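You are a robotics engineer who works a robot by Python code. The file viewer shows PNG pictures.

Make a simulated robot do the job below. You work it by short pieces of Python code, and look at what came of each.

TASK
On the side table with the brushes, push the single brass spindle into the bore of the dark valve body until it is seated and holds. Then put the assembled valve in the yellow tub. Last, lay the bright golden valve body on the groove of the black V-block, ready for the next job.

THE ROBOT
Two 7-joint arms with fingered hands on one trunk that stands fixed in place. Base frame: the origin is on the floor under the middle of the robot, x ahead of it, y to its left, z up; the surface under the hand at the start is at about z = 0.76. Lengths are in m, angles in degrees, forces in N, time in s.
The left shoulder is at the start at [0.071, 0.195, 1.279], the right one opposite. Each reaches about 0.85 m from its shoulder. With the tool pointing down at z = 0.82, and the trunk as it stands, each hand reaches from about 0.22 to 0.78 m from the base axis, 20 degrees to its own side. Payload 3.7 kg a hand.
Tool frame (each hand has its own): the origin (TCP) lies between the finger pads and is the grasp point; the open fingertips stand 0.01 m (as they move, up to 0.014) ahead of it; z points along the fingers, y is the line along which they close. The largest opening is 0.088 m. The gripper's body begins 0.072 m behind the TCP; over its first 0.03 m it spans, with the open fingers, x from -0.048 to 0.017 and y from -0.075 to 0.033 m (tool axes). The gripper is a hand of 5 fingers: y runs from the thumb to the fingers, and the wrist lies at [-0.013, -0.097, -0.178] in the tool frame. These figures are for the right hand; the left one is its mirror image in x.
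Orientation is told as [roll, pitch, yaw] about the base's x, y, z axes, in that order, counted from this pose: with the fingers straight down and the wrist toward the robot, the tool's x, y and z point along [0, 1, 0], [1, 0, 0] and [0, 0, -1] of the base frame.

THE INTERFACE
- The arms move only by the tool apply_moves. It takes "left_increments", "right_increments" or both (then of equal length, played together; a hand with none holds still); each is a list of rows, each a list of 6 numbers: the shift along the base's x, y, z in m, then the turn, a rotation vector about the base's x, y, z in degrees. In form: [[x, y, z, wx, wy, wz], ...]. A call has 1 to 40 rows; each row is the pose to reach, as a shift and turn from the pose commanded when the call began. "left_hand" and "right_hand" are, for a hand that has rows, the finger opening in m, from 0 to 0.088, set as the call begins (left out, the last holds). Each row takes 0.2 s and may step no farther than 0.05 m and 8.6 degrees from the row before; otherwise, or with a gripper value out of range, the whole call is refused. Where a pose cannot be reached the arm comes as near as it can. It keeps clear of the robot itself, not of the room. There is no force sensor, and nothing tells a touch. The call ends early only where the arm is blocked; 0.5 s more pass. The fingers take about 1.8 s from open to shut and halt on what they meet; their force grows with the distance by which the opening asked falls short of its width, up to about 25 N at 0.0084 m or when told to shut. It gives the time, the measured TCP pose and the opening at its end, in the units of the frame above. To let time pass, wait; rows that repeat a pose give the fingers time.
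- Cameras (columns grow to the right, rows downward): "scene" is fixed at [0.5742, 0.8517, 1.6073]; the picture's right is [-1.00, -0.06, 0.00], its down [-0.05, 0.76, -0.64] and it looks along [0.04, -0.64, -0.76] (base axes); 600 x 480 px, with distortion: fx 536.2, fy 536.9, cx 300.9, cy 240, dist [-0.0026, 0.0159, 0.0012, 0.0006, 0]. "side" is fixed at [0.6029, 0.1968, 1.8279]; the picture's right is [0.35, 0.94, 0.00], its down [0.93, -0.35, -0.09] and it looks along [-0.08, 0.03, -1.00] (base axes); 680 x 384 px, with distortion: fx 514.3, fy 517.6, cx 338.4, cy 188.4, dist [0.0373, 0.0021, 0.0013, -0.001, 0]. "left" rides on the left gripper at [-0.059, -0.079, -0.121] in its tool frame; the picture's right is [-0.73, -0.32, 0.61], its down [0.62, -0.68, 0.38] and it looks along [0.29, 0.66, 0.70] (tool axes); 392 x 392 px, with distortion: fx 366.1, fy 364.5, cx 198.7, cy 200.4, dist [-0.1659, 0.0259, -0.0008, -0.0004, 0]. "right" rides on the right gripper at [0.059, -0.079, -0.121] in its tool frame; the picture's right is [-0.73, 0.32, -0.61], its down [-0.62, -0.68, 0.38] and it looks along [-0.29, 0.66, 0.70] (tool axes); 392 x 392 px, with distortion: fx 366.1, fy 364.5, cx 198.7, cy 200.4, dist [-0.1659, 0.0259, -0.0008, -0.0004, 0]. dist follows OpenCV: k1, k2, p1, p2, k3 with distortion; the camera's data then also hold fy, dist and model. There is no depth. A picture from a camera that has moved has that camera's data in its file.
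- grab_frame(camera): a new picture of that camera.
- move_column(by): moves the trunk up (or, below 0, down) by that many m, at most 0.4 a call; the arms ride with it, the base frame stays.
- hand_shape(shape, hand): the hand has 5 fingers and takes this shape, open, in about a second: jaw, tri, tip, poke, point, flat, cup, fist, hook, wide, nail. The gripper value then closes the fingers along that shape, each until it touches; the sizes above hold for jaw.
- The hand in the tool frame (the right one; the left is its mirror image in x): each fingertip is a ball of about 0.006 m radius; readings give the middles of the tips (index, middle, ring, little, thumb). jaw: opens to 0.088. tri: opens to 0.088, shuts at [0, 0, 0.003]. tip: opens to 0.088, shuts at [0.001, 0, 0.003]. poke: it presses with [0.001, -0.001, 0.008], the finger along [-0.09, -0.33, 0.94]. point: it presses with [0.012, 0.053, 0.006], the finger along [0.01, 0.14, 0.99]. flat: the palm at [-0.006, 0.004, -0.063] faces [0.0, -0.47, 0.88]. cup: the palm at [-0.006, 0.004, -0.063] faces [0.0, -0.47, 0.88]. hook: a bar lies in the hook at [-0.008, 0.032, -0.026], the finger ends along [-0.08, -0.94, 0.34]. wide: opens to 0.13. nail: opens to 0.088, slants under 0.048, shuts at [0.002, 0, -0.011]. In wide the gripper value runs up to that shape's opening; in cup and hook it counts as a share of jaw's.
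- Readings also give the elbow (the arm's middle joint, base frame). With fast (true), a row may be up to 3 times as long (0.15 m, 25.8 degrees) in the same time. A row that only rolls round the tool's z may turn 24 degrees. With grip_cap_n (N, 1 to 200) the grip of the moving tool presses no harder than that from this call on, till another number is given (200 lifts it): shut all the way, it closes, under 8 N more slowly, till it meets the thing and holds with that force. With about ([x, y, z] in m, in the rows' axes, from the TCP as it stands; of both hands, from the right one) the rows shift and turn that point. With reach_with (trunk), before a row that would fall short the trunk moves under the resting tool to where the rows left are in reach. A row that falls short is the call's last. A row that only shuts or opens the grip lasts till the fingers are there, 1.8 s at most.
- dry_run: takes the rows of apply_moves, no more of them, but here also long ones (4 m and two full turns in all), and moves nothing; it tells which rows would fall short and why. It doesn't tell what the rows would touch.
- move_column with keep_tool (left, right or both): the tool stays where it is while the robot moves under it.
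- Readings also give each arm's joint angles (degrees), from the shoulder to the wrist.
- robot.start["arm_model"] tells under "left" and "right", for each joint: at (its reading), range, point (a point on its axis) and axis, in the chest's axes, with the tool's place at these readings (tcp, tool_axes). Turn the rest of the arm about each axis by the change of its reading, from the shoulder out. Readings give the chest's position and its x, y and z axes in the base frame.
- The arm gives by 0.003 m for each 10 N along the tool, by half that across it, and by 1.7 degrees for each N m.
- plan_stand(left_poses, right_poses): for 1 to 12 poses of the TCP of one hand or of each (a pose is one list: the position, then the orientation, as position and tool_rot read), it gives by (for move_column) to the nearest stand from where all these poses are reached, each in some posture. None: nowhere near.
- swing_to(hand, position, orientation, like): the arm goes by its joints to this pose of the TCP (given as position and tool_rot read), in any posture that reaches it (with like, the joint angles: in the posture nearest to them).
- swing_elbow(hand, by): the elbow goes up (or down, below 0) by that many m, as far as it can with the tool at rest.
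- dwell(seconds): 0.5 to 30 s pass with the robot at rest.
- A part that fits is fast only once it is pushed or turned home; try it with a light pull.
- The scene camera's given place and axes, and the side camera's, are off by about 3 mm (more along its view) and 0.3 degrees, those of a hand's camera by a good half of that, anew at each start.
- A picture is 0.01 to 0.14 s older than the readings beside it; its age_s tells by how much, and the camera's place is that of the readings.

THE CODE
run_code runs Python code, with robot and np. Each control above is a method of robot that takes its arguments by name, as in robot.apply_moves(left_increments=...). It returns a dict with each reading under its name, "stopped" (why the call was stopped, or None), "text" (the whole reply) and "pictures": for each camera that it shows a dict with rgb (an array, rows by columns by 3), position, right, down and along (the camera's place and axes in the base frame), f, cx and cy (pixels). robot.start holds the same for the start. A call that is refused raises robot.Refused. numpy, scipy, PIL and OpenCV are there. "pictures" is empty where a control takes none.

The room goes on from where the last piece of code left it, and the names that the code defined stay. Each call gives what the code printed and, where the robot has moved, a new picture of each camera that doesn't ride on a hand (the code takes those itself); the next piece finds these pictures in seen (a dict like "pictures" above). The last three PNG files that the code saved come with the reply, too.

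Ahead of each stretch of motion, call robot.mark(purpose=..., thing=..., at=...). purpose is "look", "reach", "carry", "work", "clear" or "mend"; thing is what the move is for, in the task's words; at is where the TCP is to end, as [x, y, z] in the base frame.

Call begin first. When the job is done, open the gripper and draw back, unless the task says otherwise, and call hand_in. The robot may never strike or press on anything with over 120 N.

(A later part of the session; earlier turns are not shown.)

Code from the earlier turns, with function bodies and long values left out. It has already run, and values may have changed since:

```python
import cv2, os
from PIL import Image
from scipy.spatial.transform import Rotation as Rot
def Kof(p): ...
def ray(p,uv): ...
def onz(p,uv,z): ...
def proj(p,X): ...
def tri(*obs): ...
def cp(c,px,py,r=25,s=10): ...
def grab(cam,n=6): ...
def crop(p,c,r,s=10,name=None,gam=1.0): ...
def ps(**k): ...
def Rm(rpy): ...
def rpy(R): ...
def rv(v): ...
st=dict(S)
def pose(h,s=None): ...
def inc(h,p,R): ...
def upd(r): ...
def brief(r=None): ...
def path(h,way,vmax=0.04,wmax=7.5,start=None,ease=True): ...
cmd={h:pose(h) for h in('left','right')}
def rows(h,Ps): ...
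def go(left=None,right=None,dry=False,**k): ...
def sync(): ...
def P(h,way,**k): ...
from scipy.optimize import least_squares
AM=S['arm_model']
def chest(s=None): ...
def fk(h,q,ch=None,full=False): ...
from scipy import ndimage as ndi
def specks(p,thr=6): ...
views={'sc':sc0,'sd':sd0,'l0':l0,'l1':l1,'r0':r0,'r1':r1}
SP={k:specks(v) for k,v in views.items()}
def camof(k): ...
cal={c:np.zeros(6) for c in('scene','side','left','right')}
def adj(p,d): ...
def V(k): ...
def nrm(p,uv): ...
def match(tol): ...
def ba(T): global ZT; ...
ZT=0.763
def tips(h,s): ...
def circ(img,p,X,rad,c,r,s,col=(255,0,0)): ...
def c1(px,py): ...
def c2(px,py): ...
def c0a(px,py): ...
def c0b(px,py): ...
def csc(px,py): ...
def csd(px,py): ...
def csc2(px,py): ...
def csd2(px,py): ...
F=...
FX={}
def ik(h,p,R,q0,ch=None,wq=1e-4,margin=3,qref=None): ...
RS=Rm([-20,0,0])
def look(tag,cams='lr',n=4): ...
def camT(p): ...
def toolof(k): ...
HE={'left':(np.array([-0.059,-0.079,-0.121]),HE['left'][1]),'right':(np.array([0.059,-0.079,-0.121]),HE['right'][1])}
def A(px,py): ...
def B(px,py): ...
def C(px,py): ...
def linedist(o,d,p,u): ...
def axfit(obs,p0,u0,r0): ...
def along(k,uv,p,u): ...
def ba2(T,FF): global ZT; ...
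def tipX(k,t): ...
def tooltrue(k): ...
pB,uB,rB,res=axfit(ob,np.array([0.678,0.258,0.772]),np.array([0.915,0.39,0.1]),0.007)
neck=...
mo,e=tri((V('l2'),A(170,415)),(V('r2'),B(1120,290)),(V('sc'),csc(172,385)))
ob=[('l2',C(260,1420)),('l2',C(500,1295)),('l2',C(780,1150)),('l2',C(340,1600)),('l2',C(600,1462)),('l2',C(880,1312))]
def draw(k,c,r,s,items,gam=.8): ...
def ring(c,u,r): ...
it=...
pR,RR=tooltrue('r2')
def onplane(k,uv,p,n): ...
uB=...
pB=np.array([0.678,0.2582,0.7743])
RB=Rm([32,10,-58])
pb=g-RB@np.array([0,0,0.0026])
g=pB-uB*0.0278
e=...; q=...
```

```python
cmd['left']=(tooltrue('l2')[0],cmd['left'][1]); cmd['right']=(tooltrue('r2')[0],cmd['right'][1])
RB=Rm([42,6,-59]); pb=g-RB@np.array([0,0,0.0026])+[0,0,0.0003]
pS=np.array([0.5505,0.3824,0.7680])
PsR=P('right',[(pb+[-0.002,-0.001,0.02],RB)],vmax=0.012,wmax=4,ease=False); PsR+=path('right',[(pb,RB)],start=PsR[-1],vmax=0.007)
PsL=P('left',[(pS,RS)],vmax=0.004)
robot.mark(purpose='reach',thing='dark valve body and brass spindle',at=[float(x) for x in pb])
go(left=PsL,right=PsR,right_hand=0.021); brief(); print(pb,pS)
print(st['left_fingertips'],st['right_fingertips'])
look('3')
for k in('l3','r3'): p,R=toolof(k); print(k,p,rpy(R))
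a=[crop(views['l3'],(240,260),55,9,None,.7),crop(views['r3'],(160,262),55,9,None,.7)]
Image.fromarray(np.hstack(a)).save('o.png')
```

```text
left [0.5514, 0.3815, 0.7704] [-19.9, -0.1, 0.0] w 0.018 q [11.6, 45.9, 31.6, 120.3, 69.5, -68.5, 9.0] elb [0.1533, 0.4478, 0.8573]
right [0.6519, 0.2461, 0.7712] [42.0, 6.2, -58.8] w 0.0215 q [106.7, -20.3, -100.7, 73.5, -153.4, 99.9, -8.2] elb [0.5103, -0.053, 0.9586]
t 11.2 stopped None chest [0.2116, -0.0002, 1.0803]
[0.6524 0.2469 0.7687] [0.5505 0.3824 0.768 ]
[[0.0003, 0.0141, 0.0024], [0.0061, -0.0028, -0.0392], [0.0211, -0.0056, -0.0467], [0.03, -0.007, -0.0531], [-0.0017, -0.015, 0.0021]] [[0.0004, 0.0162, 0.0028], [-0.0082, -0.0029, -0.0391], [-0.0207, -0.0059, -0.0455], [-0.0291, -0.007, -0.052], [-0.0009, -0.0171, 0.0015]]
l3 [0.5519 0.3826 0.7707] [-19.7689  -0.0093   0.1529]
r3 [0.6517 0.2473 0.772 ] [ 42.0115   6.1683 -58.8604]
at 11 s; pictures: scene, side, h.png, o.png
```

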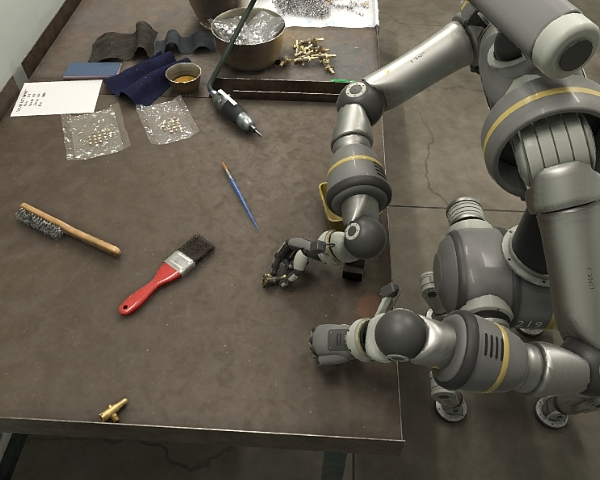

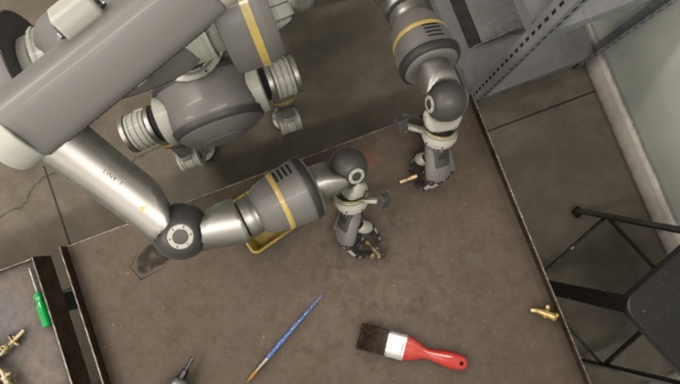

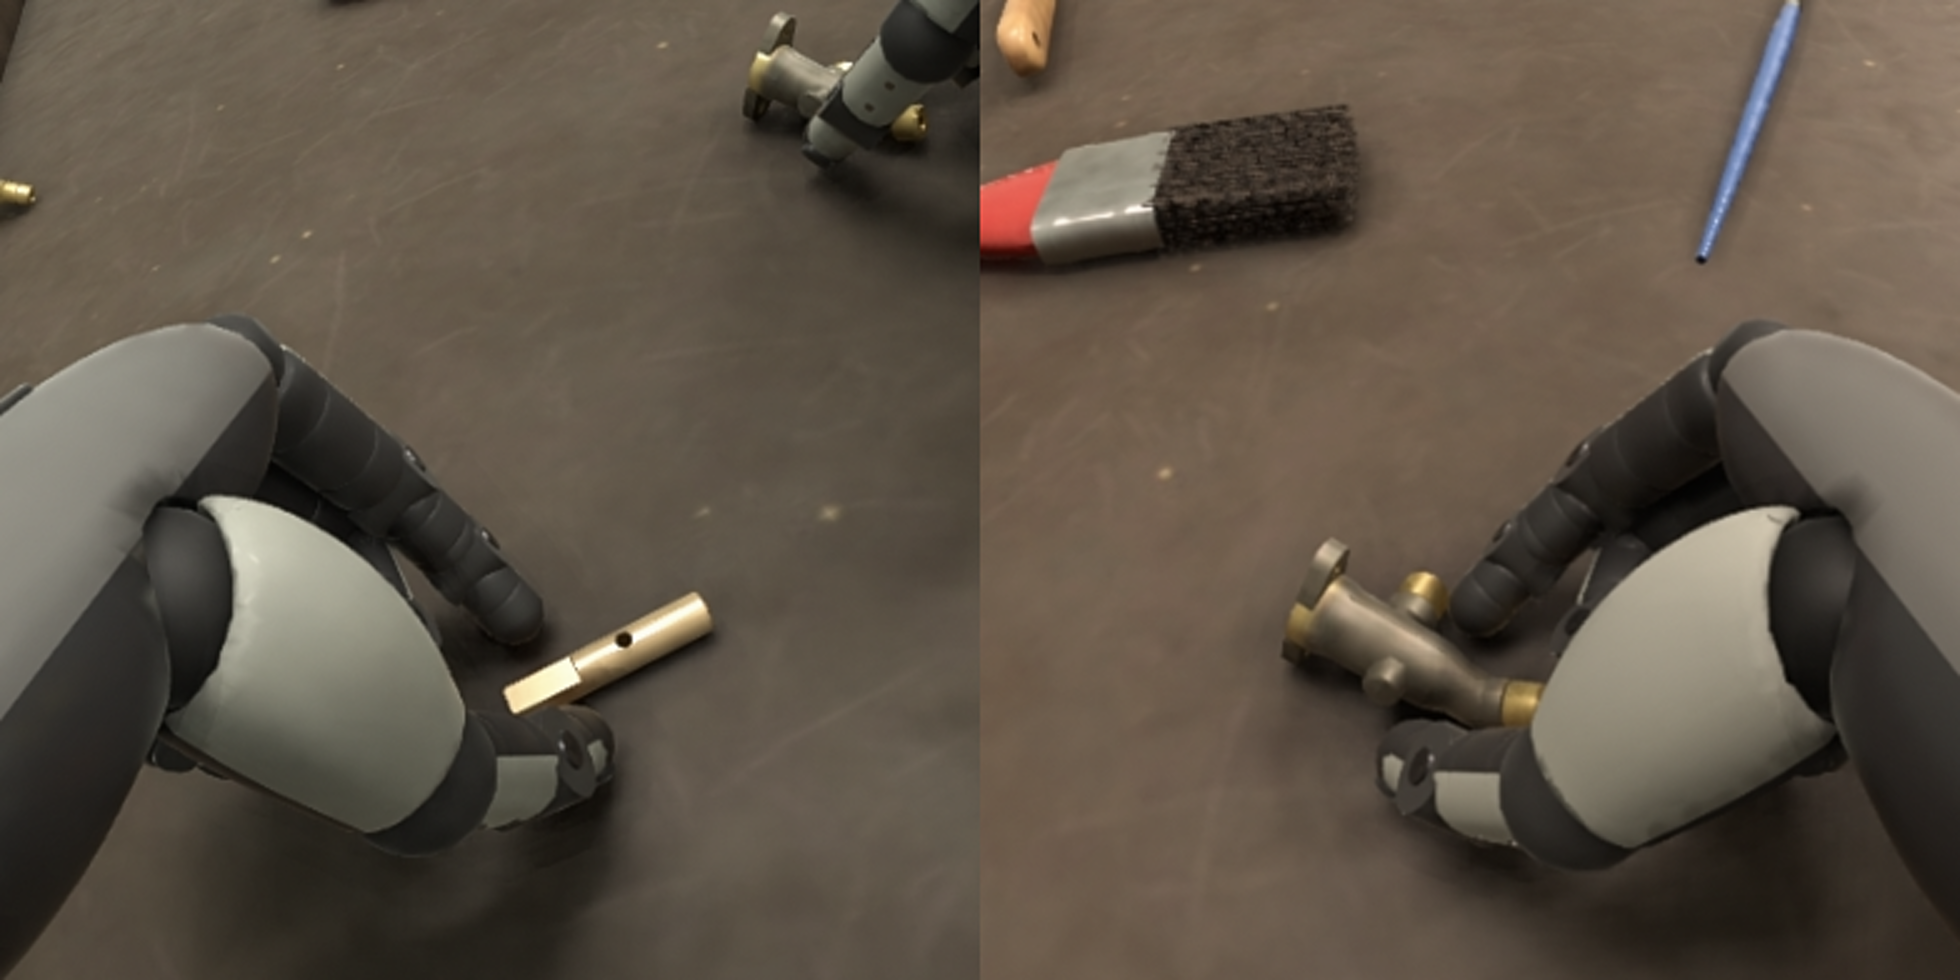

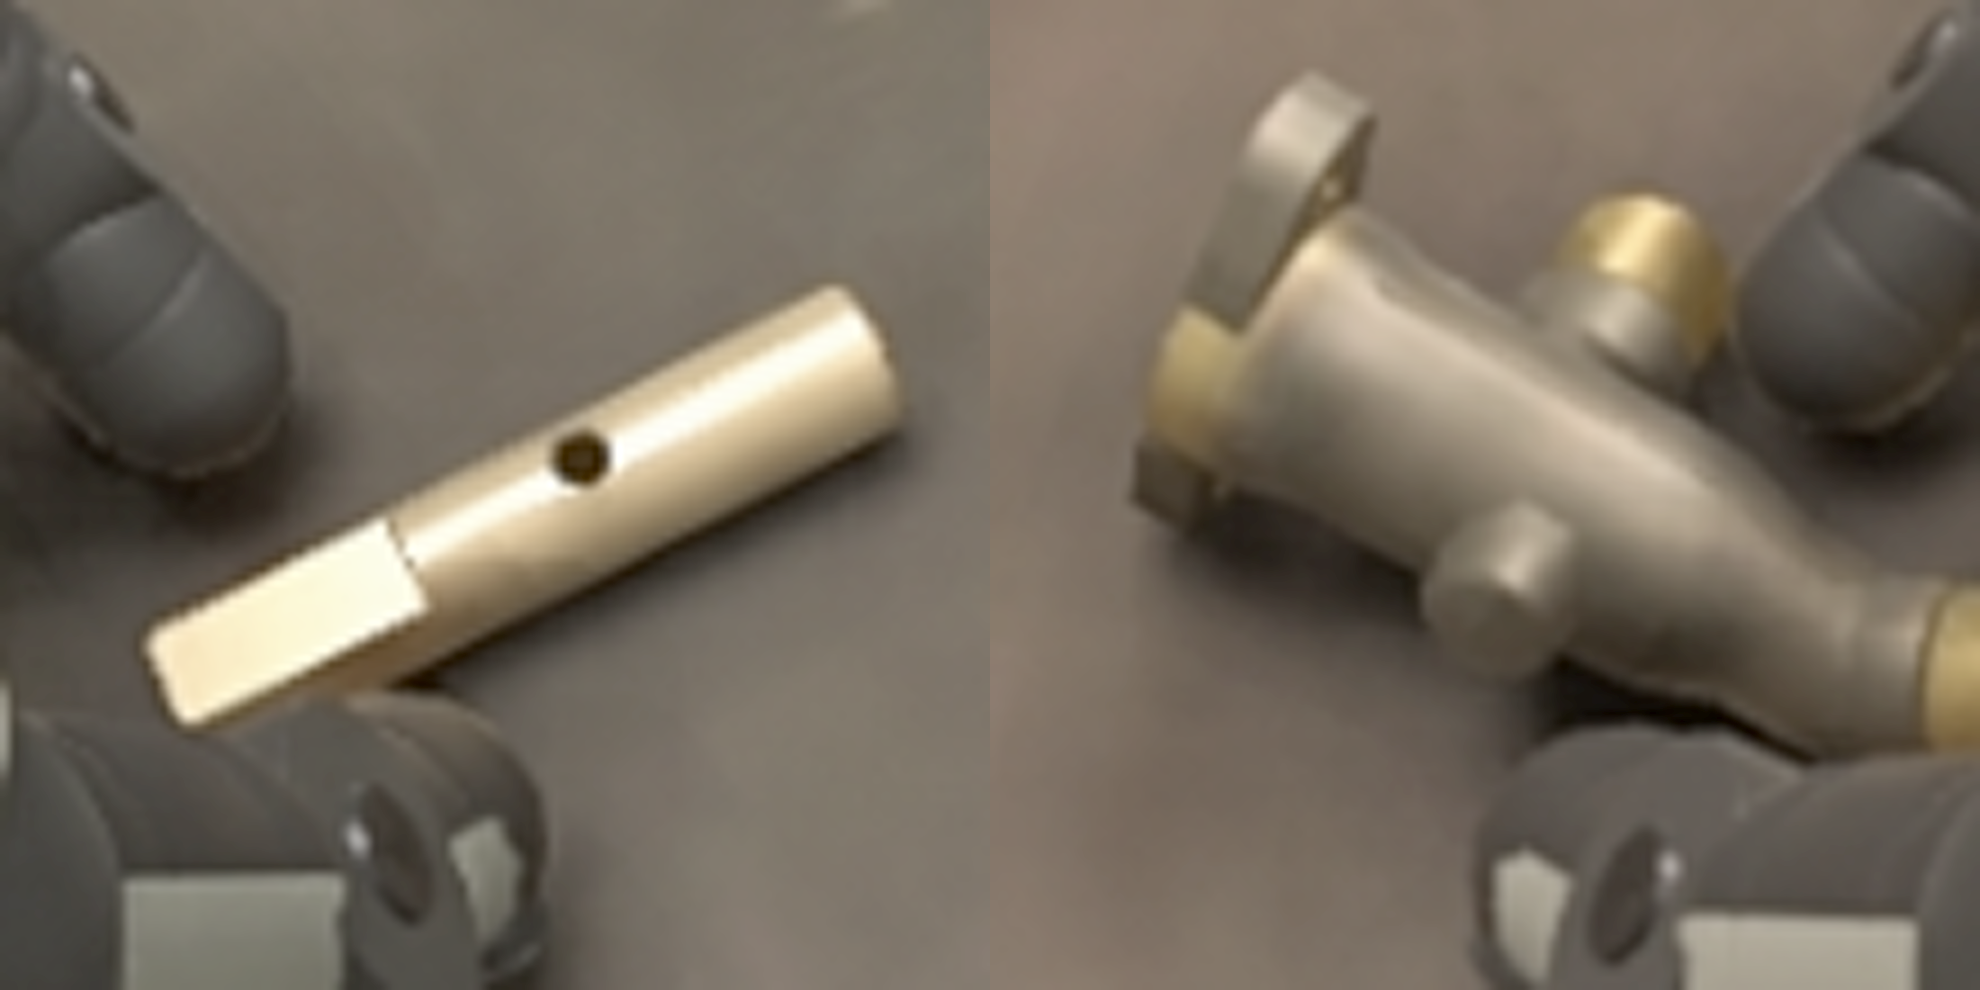

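```python
for k in('l3','r3'): SP[k]=specks(views[k])
def A3(px,py): return cp((240,260),px,py,55,9)
def B3(px,py): return cp((160,262),px-990,py,55,9)
F['hole']+=[('l3',A3(581,458))]; F['boss']+=[('r3',B3(1487,617))]
FF={n:F[n] for n in('boss','hole','nozzle_end')}
ba2(match(0.005),FF); ba2(match(0.003),FF)
for c in cal: print(c,cal[c][:3]*1000,np.degrees(cal[c][3:]))
for k in('l2','l3','r2','r3'): p,R=tooltrue(k); print(k,p,rpy(R))
for k in F:
    FX[k],e=tri(*[(V(a),uv) for a,uv in F[k]]); print(k,FX[k],e)
p,R=tooltrue('l3')
for uv in[A3(868,345),A3(185,705)]: X=onz(V('l3'),uv,ZT+.0034); print(X,R.T@(X-p))
ob=[('l2',A(300,318)),('l2',A(420,398)),('l2',A(520,458)),('l2',A(190,535)),('l2',A(290,592)),('l2',A(420,665)),
    ('r2',B(1340,235)),('r2',B(1450,315)),('r2',B(1620,440)),('r2',B(1170,485)),('r2',B(1300,585)),('r2',B(1480,705)),
    ('r3',B3(1400,245)),('r3',B3(1520,322)),('r3',B3(1690,415)),('r3',B3(1270,490)),('r3',B3(1410,565)),('r3',B3(1590,660))]
pB,uB,rB,res=axfit(ob,pB,uB,0.0065); print(pB,uB,rB,res*1000)
p,R=tooltrue('r3'); print([R.T@(pB-uB*s-p) for s in(0,.026,.028,.03)])
```

```text
tracks 57 rms 0.97 ZT 0.7597 +- 0.0012
tracks 54 rms 0.78 ZT 0.76 +- 0.0012
scene [-0.4672 -1.6399  0.0866] [-0.2777  0.1299  0.101 ]
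side [0.3947 1.4736 1.8548] [-0.1778 -0.1082  0.0284]
left [-0.0375  1.0334 -0.83  ] [0.1045 0.097  0.0969]
right [-1.9363 -0.4223 -2.2361] [-0.0938 -0.1104 -0.072 ]
l2 [0.5513 0.3837 0.7845] [-19.9176   0.1775  -0.107 ]
l3 [0.5522 0.382  0.77  ] [-19.7924  -0.2128   0.188 ]
r2 [0.6392 0.2279 0.811 ] [ 32.6659  11.1278 -57.0081]
r3 [0.6523 0.2473 0.7706] [ 42.0493   6.2494 -58.8398]
hole [0.551  0.3655 0.7668] [0.0004, 0.0001, 0.0004, 0.0004, 0.0012, 0.0006]
flatc [0.5505 0.3816 0.7659] [0.0003, 0.0007, 0.0001, 0.0005]
nozzle_end [0.6372 0.2406 0.7679] [0.0003, 0.0001, 0.0006, 0.0008, 0.0001]
nozzle_c [0.6402 0.2423 0.7676] [0.0004, 0.0006, 0.0001, 0.0008]
boss [0.6582 0.2589 0.7715] [0.0001, 0.0005, 0.0003, 0.0004, 0.0003, 0.0006, 0.0007]
port [0.671  0.2384 0.7663] [0.0007, 0.0, 0.0002, 0.0006]
ear [0.6765 0.252  0.7857] [0.001, 0.0006, 0.0008, 0.0008, 0.0016, 0.0006]
mouth [0.6777 0.2589 0.774 ] [0.0006, 0.002, 0.0013, 0.0012]
[0.5512 0.35   0.7634] [-0.0278 -0.0011  0.017 ]
[0.5504 0.3873 0.7634] [ 0.0073 -0.0018  0.0044]
[0.6774 0.2584 0.7757] [0.8483 0.3864 0.362 ] 0.006536007827323109 [ 0.3719 -0.1386 -0.2098 -0.0273 -0.1571 -0.4178  0.4855  0.3654  0.0943
 -0.3632  0.0208 -0.0585 -0.1786 -0.4883 -0.2687  0.6343  0.3557 -0.0199]
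[array([0.0239, 0.0029, 0.0142]), array([-0.0004,  0.0011,  0.0052]), array([-0.0023,  0.001 ,  0.0045]), array([-0.0042,  0.0009,  0.0038])]
at 11 s; pictures: none, as the robot has not moved
```

```python
pl,Rl=cmd['left']; pr,Rr=cmd['right']
go(left=[(pl+[-0.001,0,0.0003],Rl)],right=[(pr+[0.0005,-0.0005,-0.0018],Rr)]); brief()
print(st['left_fingertips'],st['right_fingertips'])
look('4',n=3)
for k in('l4','r4'): p,R=toolof(k); print(k,p,rpy(R))
def zoom(tag,r=55,s=9,g=.7): return np.hstack([crop(views['l'+tag],(240,260),r,s,None,g),crop(views['r'+tag],(160,262),r,s,None,g)])
z4=zoom('4')
robot.mark(purpose='reach',thing='dark valve body and brass spindle',at=[float(x) for x in cmd['right'][0]])
go(left=[cmd['left']]*2,right=[cmd['right']]*2,left_hand=0,right_hand=0,grip_cap_n=7); brief()
print(st['left_fingertips'],st['right_fingertips'])
look('5',n=3)
Image.fromarray(np.vstack([z4,zoom('5')])).save('o.png')
```

```text
!! right err 0.004463536411345447 time_s: 11.9
left_position: [0.5506, 0.3818, 0.7698]
left_tool_rot: [-19.9, -0.2, 0.1]
left_grip_width: 0.0189
left_shape: tip
left_fingertips: [[0.0002, 0.0147, 0.003], [0.0061, -0.0028, -0.0392], [0.0211, -0.0056, -0.0467], [0.03, -0.007, -0.0531], [-0.0017, -0.015, 0.0021]]
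left_joint angles: [11.5, 45.8, 31.8, 120.4, 69.5, -68.4, 8.9]
left_elbow: [0.1527, 0.4433, 0.8582]
right_position: [0.6528, 0.2458, 0.7713]
right_tool_rot: [42.0, 5.9, -59.0]
right_grip_width: 0.0218
right_shape: tip
right_fingertips: [[0.0004, 0.0146, 0.0026], [-0.0081, -0.0027, -0.0403], [-0.0207, -0.0059, -0.0455], [
left [0.5506, 0.3818, 0.7698] [-19.9, -0.2, 0.1] w 0.0189 q [11.5, 45.8, 31.8, 120.4, 69.5, -68.4, 8.9] elb [0.1527, 0.4433, 0.8582]
right [0.6528, 0.2458, 0.7713] [42.0, 5.9, -59.0] w 0.0218 q [106.7, -20.2, -100.8, 73.5, -153.4, 99.8, -8.2] elb [0.5103, -0.053, 0.9586]
t 11.9 stopped None chest [0.2114, -0.0003, 1.0803]
[[0.0002, 0.0147, 0.003], [0.0061, -0.0028, -0.0392], [0.0211, -0.0056, -0.0467], [0.03, -0.007, -0.0531], [-0.0017, -0.015, 0.0021]] [[0.0004, 0.0146, 0.0026], [-0.0081, -0.0027, -0.0403], [-0.0207, -0.0059, -0.0455], [-0.0291, -0.007, -0.052], [-0.0009, -0.0171, 0.0015]]
l4 [0.5512 0.3819 0.7709] [-19.8154  -0.2487  -0.0054]
r4 [0.6521 0.2453 0.77  ] [ 42.0233   6.0033 -58.8134]
!! right err 0.003317223513354002 time_s: 13.8
left_position: [0.5502, 0.3818, 0.7701]
left_tool_rot: [-19.9, -0.2, 0.1]
left_grip_width: 0.0004
left_shape: tip
left_fingertips: [[-0.0015, 0.0028, 0.0026], [0.0068, -0.0035, -0.0459], [0.0211, -0.0068, -0.0514], [0.0308, -0.0063, -0.0559], [-0.001, -0.0073, 0.0023]]
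left_joint angles: [11.4, 45.7, 31.9, 120.5, 69.6, -68.4, 8.9]
left_elbow: [0.1527, 0.4433, 0.8582]
right_position: [0.6523, 0.2459, 0.7701]
right_tool_rot: [42.0, 6.1, -58.9]
right_grip_width: 0.0099
right_shape: tip
right_fingertips: [[0.0012, 0.0091, 0.003], [-0.0064, -0.0034, -0.0462], [-0.0213, -0.006, -0.0523]
left [0.5502, 0.3818, 0.7701] [-19.9, -0.2, 0.1] w 0.0004 q [11.4, 45.7, 31.9, 120.5, 69.6, -68.4, 8.9] elb [0.1527, 0.4433, 0.8582]
right [0.6523, 0.2459, 0.7701] [42.0, 6.1, -58.9] w 0.0099 q [106.6, -20.2, -100.8, 73.4, -153.4, 99.7, -8.1] elb [0.5059, -0.0507, 0.9572]
t 13.8 stopped None chest [0.2115, -0.0003, 1.0802]
[[-0.0015, 0.0028, 0.0026], [0.0068, -0.0035, -0.0459], [0.0211, -0.0068, -0.0514], [0.0308, -0.0063, -0.0559], [-0.001, -0.0073, 0.0023]] [[0.0012, 0.0091, 0.003], [-0.0064, -0.0034, -0.0462], [-0.0213, -0.006, -0.0523], [-0.03, -0.007, -0.0572], [0.0002, -0.0098, 0.0019]]
at 14 s; pictures: scene, side, h.png, o.png
```

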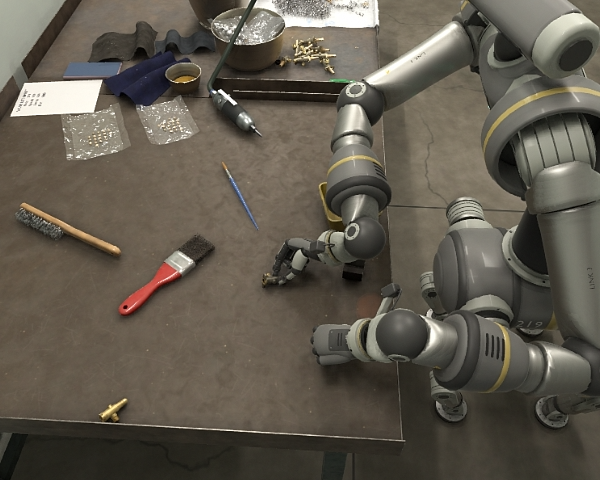

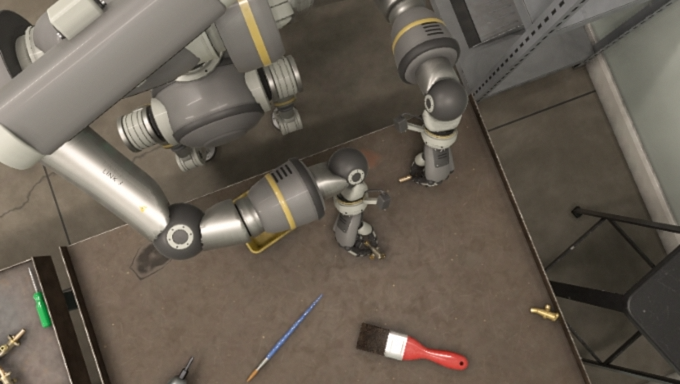

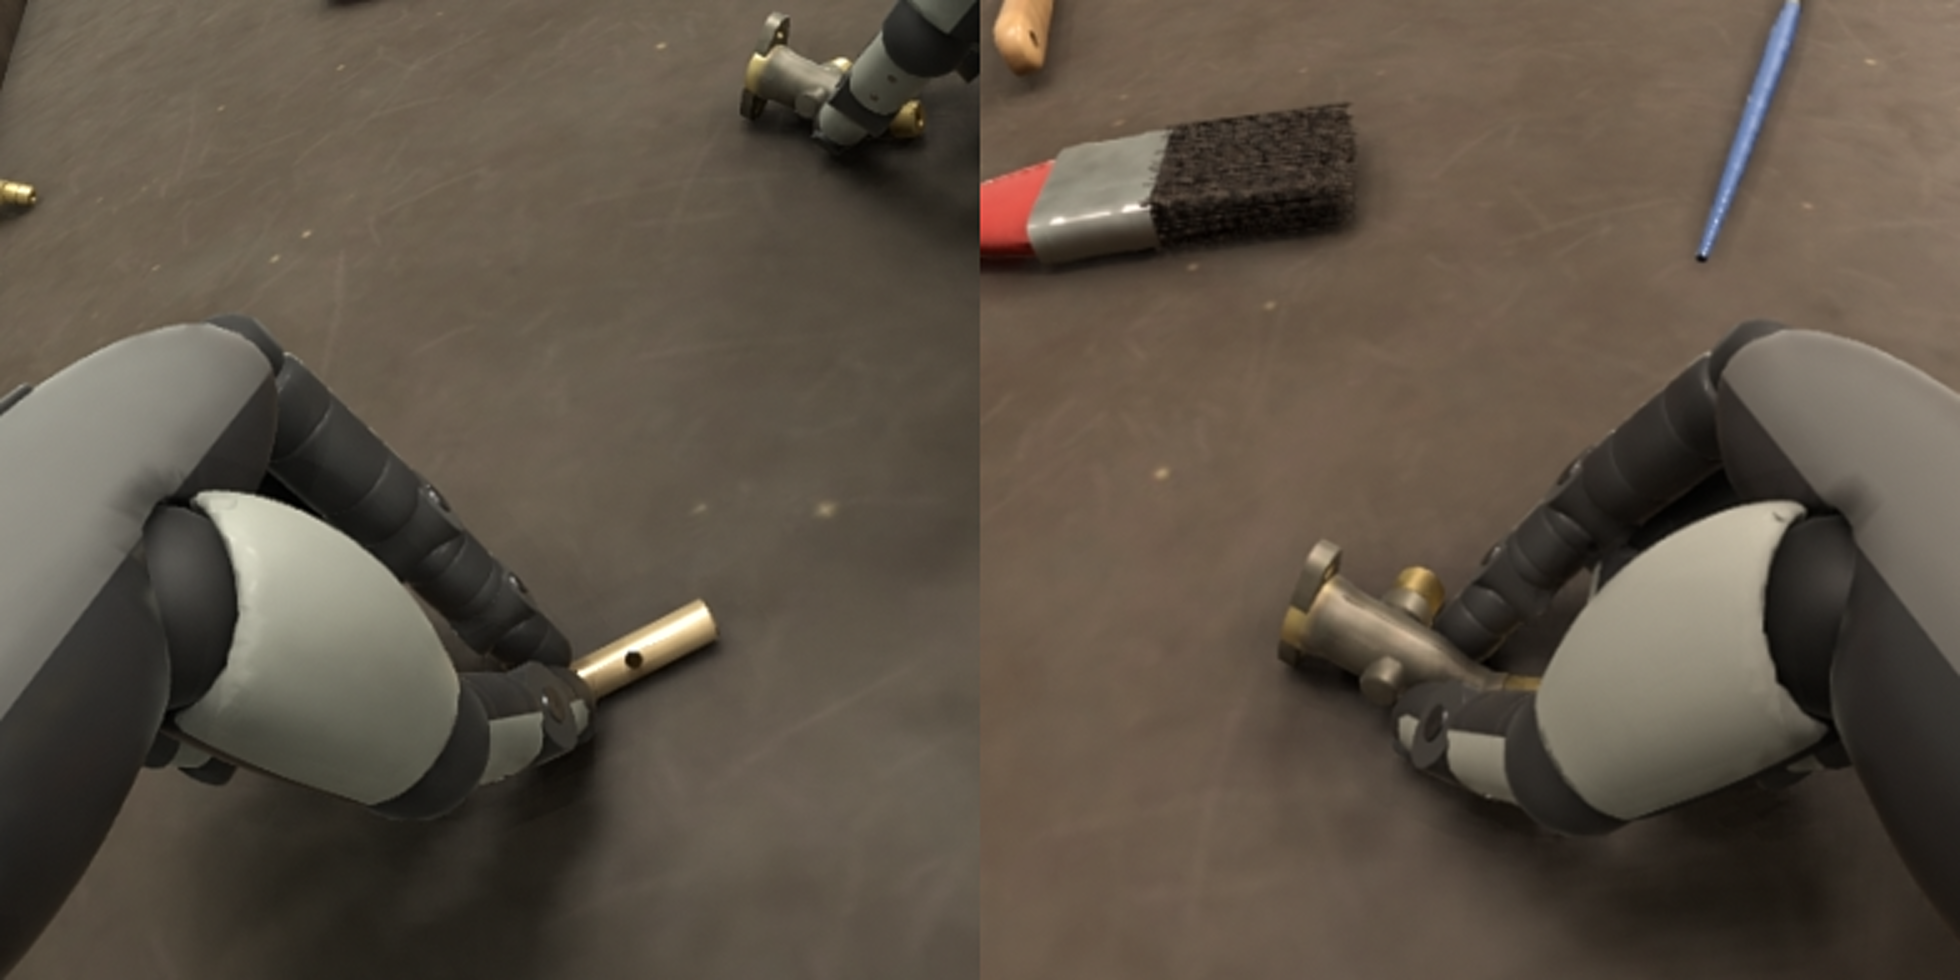

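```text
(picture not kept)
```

```python
def hp(im): g=im.astype(np.float32).mean(2); return ndi.gaussian_filter(g,0.8)/ndi.gaussian_filter(g,5)-1
def tmask(k):
    im=views[k]['rgb'].astype(float); g=im.mean(2)
    m=np.ones(g.shape,np.uint8)
    poly=np.array([(0,140),(100,118),(175,175),(235,235),(255,300),(200,392),(0,392)])
    if k[0]=='r': poly=np.c_[391-poly[:,0],poly[:,1]]
    cv2.fillPoly(m,[poly.astype(np.int32)],0)
    bad=np.abs(ndi.gaussian_filter(g,1.5)/ndi.median_filter(g,31)-1)>0.2
    m[ndi.binary_dilation(bad,iterations=9)]=0; m[:6]=0;m[-6:]=0;m[:,:6]=0;m[:,-6:]=0
    return m>0
def reg(ka,kb,pa,d0=None,z=None):
    z=z or ZT
    Ia,Ib=hp(views[ka]['rgb']),hp(views[kb]['rgb']); m=tmask(ka)&tmask(kb); yy,xx=np.nonzero(m); yy,xx=yy[::2],xx[::2]
    n=nrm(pa,np.c_[xx,yy]); c,Bm=camT(pa); D=np.c_[n,np.ones(len(n))]@Bm.T; X=c+D*((z-c[2])/D[:,2])[:,None]
    ok=(D[:,2]<-.3)&(X[:,0]>0.46)&(X[:,1]<0.54); X=X[ok]; a=Ia[yy,xx][ok]
    Ibs=ndi.spline_filter(Ib)
    def f(d):
        uv=proj(adj(pa,d),X); return ndi.map_coordinates(Ibs,[uv[:,1],uv[:,0]],order=3,prefilter=False,mode='nearest')-a
    s=least_squares(f,np.zeros(6) if d0 is None else d0,x_scale=1e-3,loss='soft_l1',f_scale=0.01,diff_step=None)
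    return adj(pa,s.x),np.corrcoef(a,a+s.fun)[0,1]
for h in'lr':
    pa=V(h+'3')
    for t in'45':
        pb_,cc=reg(h+'3',h+t,pa); hh=camof(h+'3')
        def tl(q): c,B_=camT(q); R=B_@HE[hh][1].T; return c-R@HE[hh][0],R
        print(h+t,(tl(pb_)[0]-tl(pa)[0])*1000,np.degrees(Rot.from_matrix(tl(pb_)[1]@tl(pa)[1].T).as_rotvec()),cc)
views['sc5']=grab('scene');views['sd5']=grab('side')
Image.fromarray(np.vstack([np.hstack([crop(views['l3'],(340,40),40,12,None,.55),crop(views['l5'],(340,40),40,12,None,.55)]),np.hstack([crop(views['sc5'],(295,270),40,12,None,.55),crop(views['sd5'],(425,165),40,12,None,.55)])])).save('o.png')
```

```text
l4 [-0.6227 -0.0603 -0.1453] [ 0.0179 -0.1024  0.0004] 0.9586833883746523
l5 [-1.146  -0.1477  0.0094] [-0.0443 -0.1408  0.0121] 0.8574201056227222
r4 [ 0.7613 -0.7834 -0.3532] [-0.0514 -0.0848 -0.0487] 0.9502803617122106
r5 [ 0.6753 -0.7665 -1.2214] [-0.016  -0.0141 -0.01  ] 0.9233420588431235
at 14 s; pictures: o.png
```

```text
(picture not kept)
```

```python
def frame(ax,up):
    ax=ax/np.linalg.norm(ax); e=up-ax*(up@ax); e/=np.linalg.norm(e); return np.array([ax,e,np.cross(ax,e)]).T
def orient(a_tool,d_world,az):
    """tool rotation that maps a_tool to d_world, with the tool's -z leaning az degrees from the vertical toward the robot"""
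    h_=np.cross(d_world,[0,0,1.]); h_/=np.linalg.norm(h_); 
    if h_[0]>0: h_=-h_
    v=np.array([0,0,1.])-d_world*d_world[2]; v/=np.linalg.norm(v)
    up=v*np.cos(np.radians(az))+h_*np.sin(np.radians(az))
    return frame(d_world,up)@frame(np.array(a_tool,float),np.array([0,0,-1.])).T
aR=np.array([0.92,0.09,0.38]); aR/=np.linalg.norm(aR); mR=np.array([0.024,0.003,0.013])
aL=np.array([-1,0,0.]); tL=np.array([-0.033,0,-0.008])
def marg(h,q): rg=np.array(AM[h]['range']); return np.minimum(q-rg[:,0],rg[:,1]-q).min()
for M in([0.68,0.17,0.84],[0.70,0.12,0.84],[0.70,0.20,0.84]):
  for yaw in(-15,0,20):
    for el in(0,15):
      for azR,azL in((-20,40),(-35,25)):
        d=np.array([-np.sin(np.radians(yaw))*np.cos(np.radians(el)),np.cos(np.radians(yaw))*np.cos(np.radians(el)),np.sin(np.radians(el))])
        RR=orient(aR,d,azR); RL=orient(aL,-d,azL); M=np.array(M)
        qr,er=ik('right',M-RR@mR,RR,st['right_joint angles']); ql,el_=ik('left',M-RL@tL,RL,st['left_joint angles'])
        print(M,yaw,el,azR,azL,'R',rpy(RR).round(0),qr.round(0),round(marg('right',qr)),'L',rpy(RL).round(0),ql.round(0),round(marg('left',ql)),round(er+el_,3))
```

```text
[0.68 0.17 0.84] -15 0 -20 40 R [ 24.  18. -10.] [ 117.   12.  -86.   96. -122.   75.  -72.] 35 L [  0. -40. -15.] [ 36.  23.   0. 128.  26. -46.   2.] 16 0.0
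[0.68 0.17 0.84] -15 0 -35 25 R [26. 33. -9.] [ 111.   11.  -76.   88. -111.   79.  -83.] 34 L [  0. -25. -15.] [ 47.  40. -13. 128.  27. -61.  22.] 16 0.0
[0.68 0.17 0.84] -15 15 -20 40 R [40. 16. -5.] [ 118.   19.  -94.  103. -130.   56.  -61.] 34 L [ 19. -38. -27.] [ 37.  25.  -4. 130.  16. -48.  -3.] 14 0.0
[0.68 0.17 0.84] -15 15 -35 25 R [43. 30.  0.] [ 110.   19.  -81.   95. -111.   58.  -80.] 42 L [ 16. -24. -22.] [ 50.  38. -17. 131.  15. -68.  15.] 13 0.0
[0.68 0.17 0.84] 0 0 -20 40 R [24. 18.  5.] [ 125.   13.  -95.   92. -109.   60.  -90.] 36 L [  0. -40.   0.] [ 34.   6.   1. 132.   3. -52.   4.] 12 0.0
[0.68 0.17 0.84] 0 0 -35 25 R [26. 33.  6.] [ 121.   10.  -89.   80.  -93.   68. -102.] 33 L [  0. -25.   0.] [ 47.  33. -15. 132.   7. -74.  33.] 12 0.0
[0.68 0.17 0.84] 0 15 -20 40 R [40. 16. 10.] [ 119.   20.  -93.   96. -113.   46.  -88.] 43 L [ 19. -38. -12.] [ 36.  10.  -5. 134.  -7. -56.   0.] 10 0.0
[0.68 0.17 0.84] 0 15 -35 25 R [43. 30. 15.] [ 112.   16.  -83.   84.  -93.   57. -107.] 39 L [ 16. -24.  -7.] [ 49.  24. -16. 133.  -4. -81.  16.] 11 0.0
[0.68 0.17 0.84] 20 0 -20 40 R [24. 18. 25.] [ 131.   10. -103.   82.  -86.   50. -122.] 33 L [  0. -40.  20.] [ 35.   3. -11. 133. -34. -61.  28.] 11 0.0
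[0.68 0.17 0.84] 20 0 -35 25 R [26. 33. 26.] [ 133.    3. -108.   66.  -63.   60. -136.] 26 L [  0. -25.  20.] [ 48.  19. -19. 133. -18. -89.  38.] 11 0.0
[0.68 0.17 0.84] 20 15 -20 40 R [40. 16. 30.] [ 121.   16.  -96.   82.  -81.   43. -131.] 39 L [ 19. -38.   8.] [ 39.   8. -18. 132. -40. -70.  22.] 12 0.0
[0.68 0.17 0.84] 20 15 -35 25 R [43. 30. 35.] [ 123.    9.  -98.   66.  -61.   57. -144.] 28 L [ 16. -24.  13.] [ 53.  18. -25. 131. -26. -97.  27.] 13 0.0
[0.7  0.12 0.84] -15 0 -20 40 R [ 24.  18. -10.] [ 118.   19.  -86.   99. -120.   72.  -77.] 42 L [  0. -40. -15.] [ 42.  21. -10. 126.  14. -48.  10.] 18 0.0
[0.7  0.12 0.84] -15 0 -35 25 R [26. 33. -9.] [ 115.   18.  -82.   89. -104.   73.  -87.] 41 L [  0. -25. -15.] [ 55.  35. -22. 125.  19. -65.  26.] 19 0.0
[0.7  0.12 0.84] -15 15 -20 40 R [40. 16. -5.] [ 118.   27.  -93.  104. -126.   52.  -68.] 38 L [ 19. -38. -27.] [ 43.  18. -12. 127.   7. -51.  -1.] 17 0.0
[0.7  0.12 0.84] -15 15 -35 25 R [43. 30.  0.] [ 112.   26.  -83.   95. -104.   55.  -87.] 49 L [ 16. -24. -22.] [ 57.  30. -25. 127.   8. -72.  16.] 17 0.0
[0.7  0.12 0.84] 0 0 -20 40 R [24. 18.  5.] [ 119.   20.  -87.   93. -110.   65.  -98.] 43 L [  0. -40.   0.] [ 38.   3.  -8. 129.  -8. -53.  10.] 15 0.0
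[0.7  0.12 0.84] 0 0 -35 25 R [26. 33.  6.] [ 120.   16.  -88.   81.  -91.   69. -108.] 39 L [  0. -25.   0.] [ 53.  25. -22. 128.  -0. -77.  33.] 16 0.0
[0.7  0.12 0.84] 0 15 -20 40 R [40. 16. 10.] [ 111.   26.  -83.   96. -111.   51. -100.] 48 L [ 19. -38. -12.] [ 41.   7. -14. 129. -17. -57.   6.] 15 0.0
[0.7  0.12 0.84] 0 15 -35 25 R [43. 30. 15.] [ 115.   22.  -86.   84.  -86.   55. -114.] 45 L [ 16. -24.  -7.] [ 53.  14. -21. 128. -12. -83.  13.] 16 0.0
[0.7  0.12 0.84] 20 0 -20 40 R [24. 18. 25.] [ 126.   17.  -97.   83.  -88.   54. -129.] 40 L [  0. -40.  20.] [ 38.  -4. -17. 127. -43. -61.  30.] 17 0.0
[0.7  0.12 0.84] 20 0 -35 25 R [26. 33. 26.] [ 123.   10.  -91.   67.  -79.   71. -137.] 33 L [  0. -25.  20.] [ 50.   6. -21. 127. -28. -87.  32.] 17 0.0
[0.7  0.12 0.84] 20 15 -20 40 R [40. 16. 30.] [ 124.   21. -100.   82.  -71.   41. -141.] 31 L [ 19. -38.   8.] [ 44.   4. -25. 126. -47. -72.  25.] 18 0.0
[0.7  0.12 0.84] 20 15 -35 25 R [43. 30. 35.] [ 118.   14.  -89.   66.  -67.   64. -147.] 25 L [ 16. -24.  13.] [ 56.   8. -28. 124. -34. -96.  25.] 19 0.0
[0.7  0.2  0.84] -15 0 -20 40 R [ 24.  18. -10.] [ 116.    6.  -84.   87. -123.   75.  -76.] 29 L [  0. -40. -15.] [ 38.  27.   2. 123.  32. -43.   0.] 21 0.0
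[0.7  0.2  0.84] -15 0 -35 25 R [26. 33. -9.] [ 111.    4.  -75.   78. -112.   78.  -86.] 27 L [  0. -25. -15.] [ 48.  40.  -8. 122.  33. -59.  15.] 22 0.0
[0.7  0.2  0.84] -15 15 -20 40 R [40. 16. -5.] [ 116.   13.  -91.   95. -128.   55.  -65.] 36 L [ 19. -38. -27.] [ 39.  27.  -1. 126.  23. -46.  -7.] 18 0.0
[0.7  0.2  0.84] -15 15 -35 25 R [43. 30.  0.] [ 110.   13.  -80.   86. -110.   58.  -84.] 36 L [ 16. -24. -22.] [ 51.  41. -14. 126.  20. -64.  13.] 18 0.0
[0.7  0.2  0.84] 0 0 -20 40 R [24. 18.  5.] [ 123.    7.  -92.   83. -108.   62.  -94.] 30 L [  0. -40.   0.] [ 37.  10.   4. 128.   8. -51.   4.] 16 0.0
[0.7  0.2  0.84] 0 0 -35 25 R [26. 33.  6.] [ 133.    1. -108.   69.  -72.   55. -109.] 24 L [  0. -25.   0.] [ 51.  45. -19. 128.  13. -67.  42.] 16 0.0
[0.7  0.2  0.84] 0 15 -20 40 R [40. 16. 10.] [ 127.   12. -105.   88. -105.   36.  -87.] 35 L [ 19. -38. -12.] [ 38.  16.  -3. 130.  -3. -54.   4.] 14 0.0
[0.7  0.2  0.84] 0 15 -35 25 R [43. 30. 15.] [ 116.   10.  -88.   75.  -87.   53. -110.] 33 L [ 16. -24.  -7.] [ 54.  38. -21. 129.   3. -77.  28.] 15 0.0
[0.7  0.2  0.84] 20 0 -20 40 R [24. 18. 25.] [ 129.    4. -101.   72.  -85.   52. -127.] 27 L [  0. -40.  20.] [ 37.   1.  -3. 130. -27. -57.  22.] 14 0.0
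[0.7  0.2  0.84] 20 0 -35 25 R [26. 33. 26.] [ 128.   -5. -102.   52.  -66.   65. -140.] 18 L [  0. -25.  20.] [ 52.  31. -21. 130. -10. -87.  47.] 14 0.0
[0.7  0.2  0.84] 20 15 -20 40 R [40. 16. 30.] [ 124.    9. -100.   72.  -72.   41. -137.] 32 L [ 19. -38.   8.] [ 41.   8. -11. 129. -34. -66.  19.] 15 0.0
[0.7  0.2  0.84] 20 15 -35 25 R [43. 30. 35.] [ 121.    1.  -94.   53.  -62.   61. -148.] 24 L [ 16. -24.  13.] [ 57.  27. -26. 128. -18. -95.  34.] 16 0.0
at 14 s; pictures: none, as the robot has not moved
```

```python
robot.mark(purpose='carry',thing='dark valve body',at=[0.655,0.24,0.795])
pl,Rl=cmd['left']; pr,Rr=cmd['right']
Ls=[(pl+[0,0,z],Rl) for z in(0.002,0.003,0.004,0.008,0.014,0.02,0.025)]
Rs=[(pr+[0,-y,z],Rr) for y,z in((0,0.002),(0,0.002),(0,0.004),(0,0.009),(0.001,0.015),(0.003,0.022),(0.005,0.028))]
go(left=Ls,right=Rs,left_hand=0.02,right_hand=0,grip_cap_n=18); brief()
print(st['left_fingertips'],st['right_fingertips'])
look('6',n=3)
Image.fromarray(np.hstack([crop(views['r5'],(160,262),55,9,None,.7),crop(views['r6'],(160,262),55,9,None,.7)])).save('o.png')
```

```text
left [0.5492, 0.3819, 0.792] [-20.1, -0.1, 0.1] w 0.0215 q [11.5, 47.3, 34.4, 122.4, 71.2, -70.8, 11.3] elb [0.1574, 0.4543, 0.8641]
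right [0.6531, 0.2412, 0.7952] [42.0, 6.1, -58.9] w 0.0 q [108.4, -18.7, -97.8, 77.4, -152.9, 102.8, -9.6] elb [0.5144, -0.0581, 0.9631]
t 15.7 stopped None chest [0.2112, -0.0002, 1.08]
[[0.0003, 0.0161, 0.0032], [0.0071, -0.0031, -0.0399], [0.0212, -0.0056, -0.0464], [0.0316, -0.0074, -0.0516], [-0.0009, -0.0164, 0.0025]] [[0.0012, 0.0024, 0.0029], [-0.0069, -0.0027, -0.0402], [-0.0208, -0.006, -0.0473], [-0.0304, -0.0068, -0.0534], [-0.0003, -0.0042, 0.0028]]
at 16 s; pictures: scene, side, h.png, o.png
```

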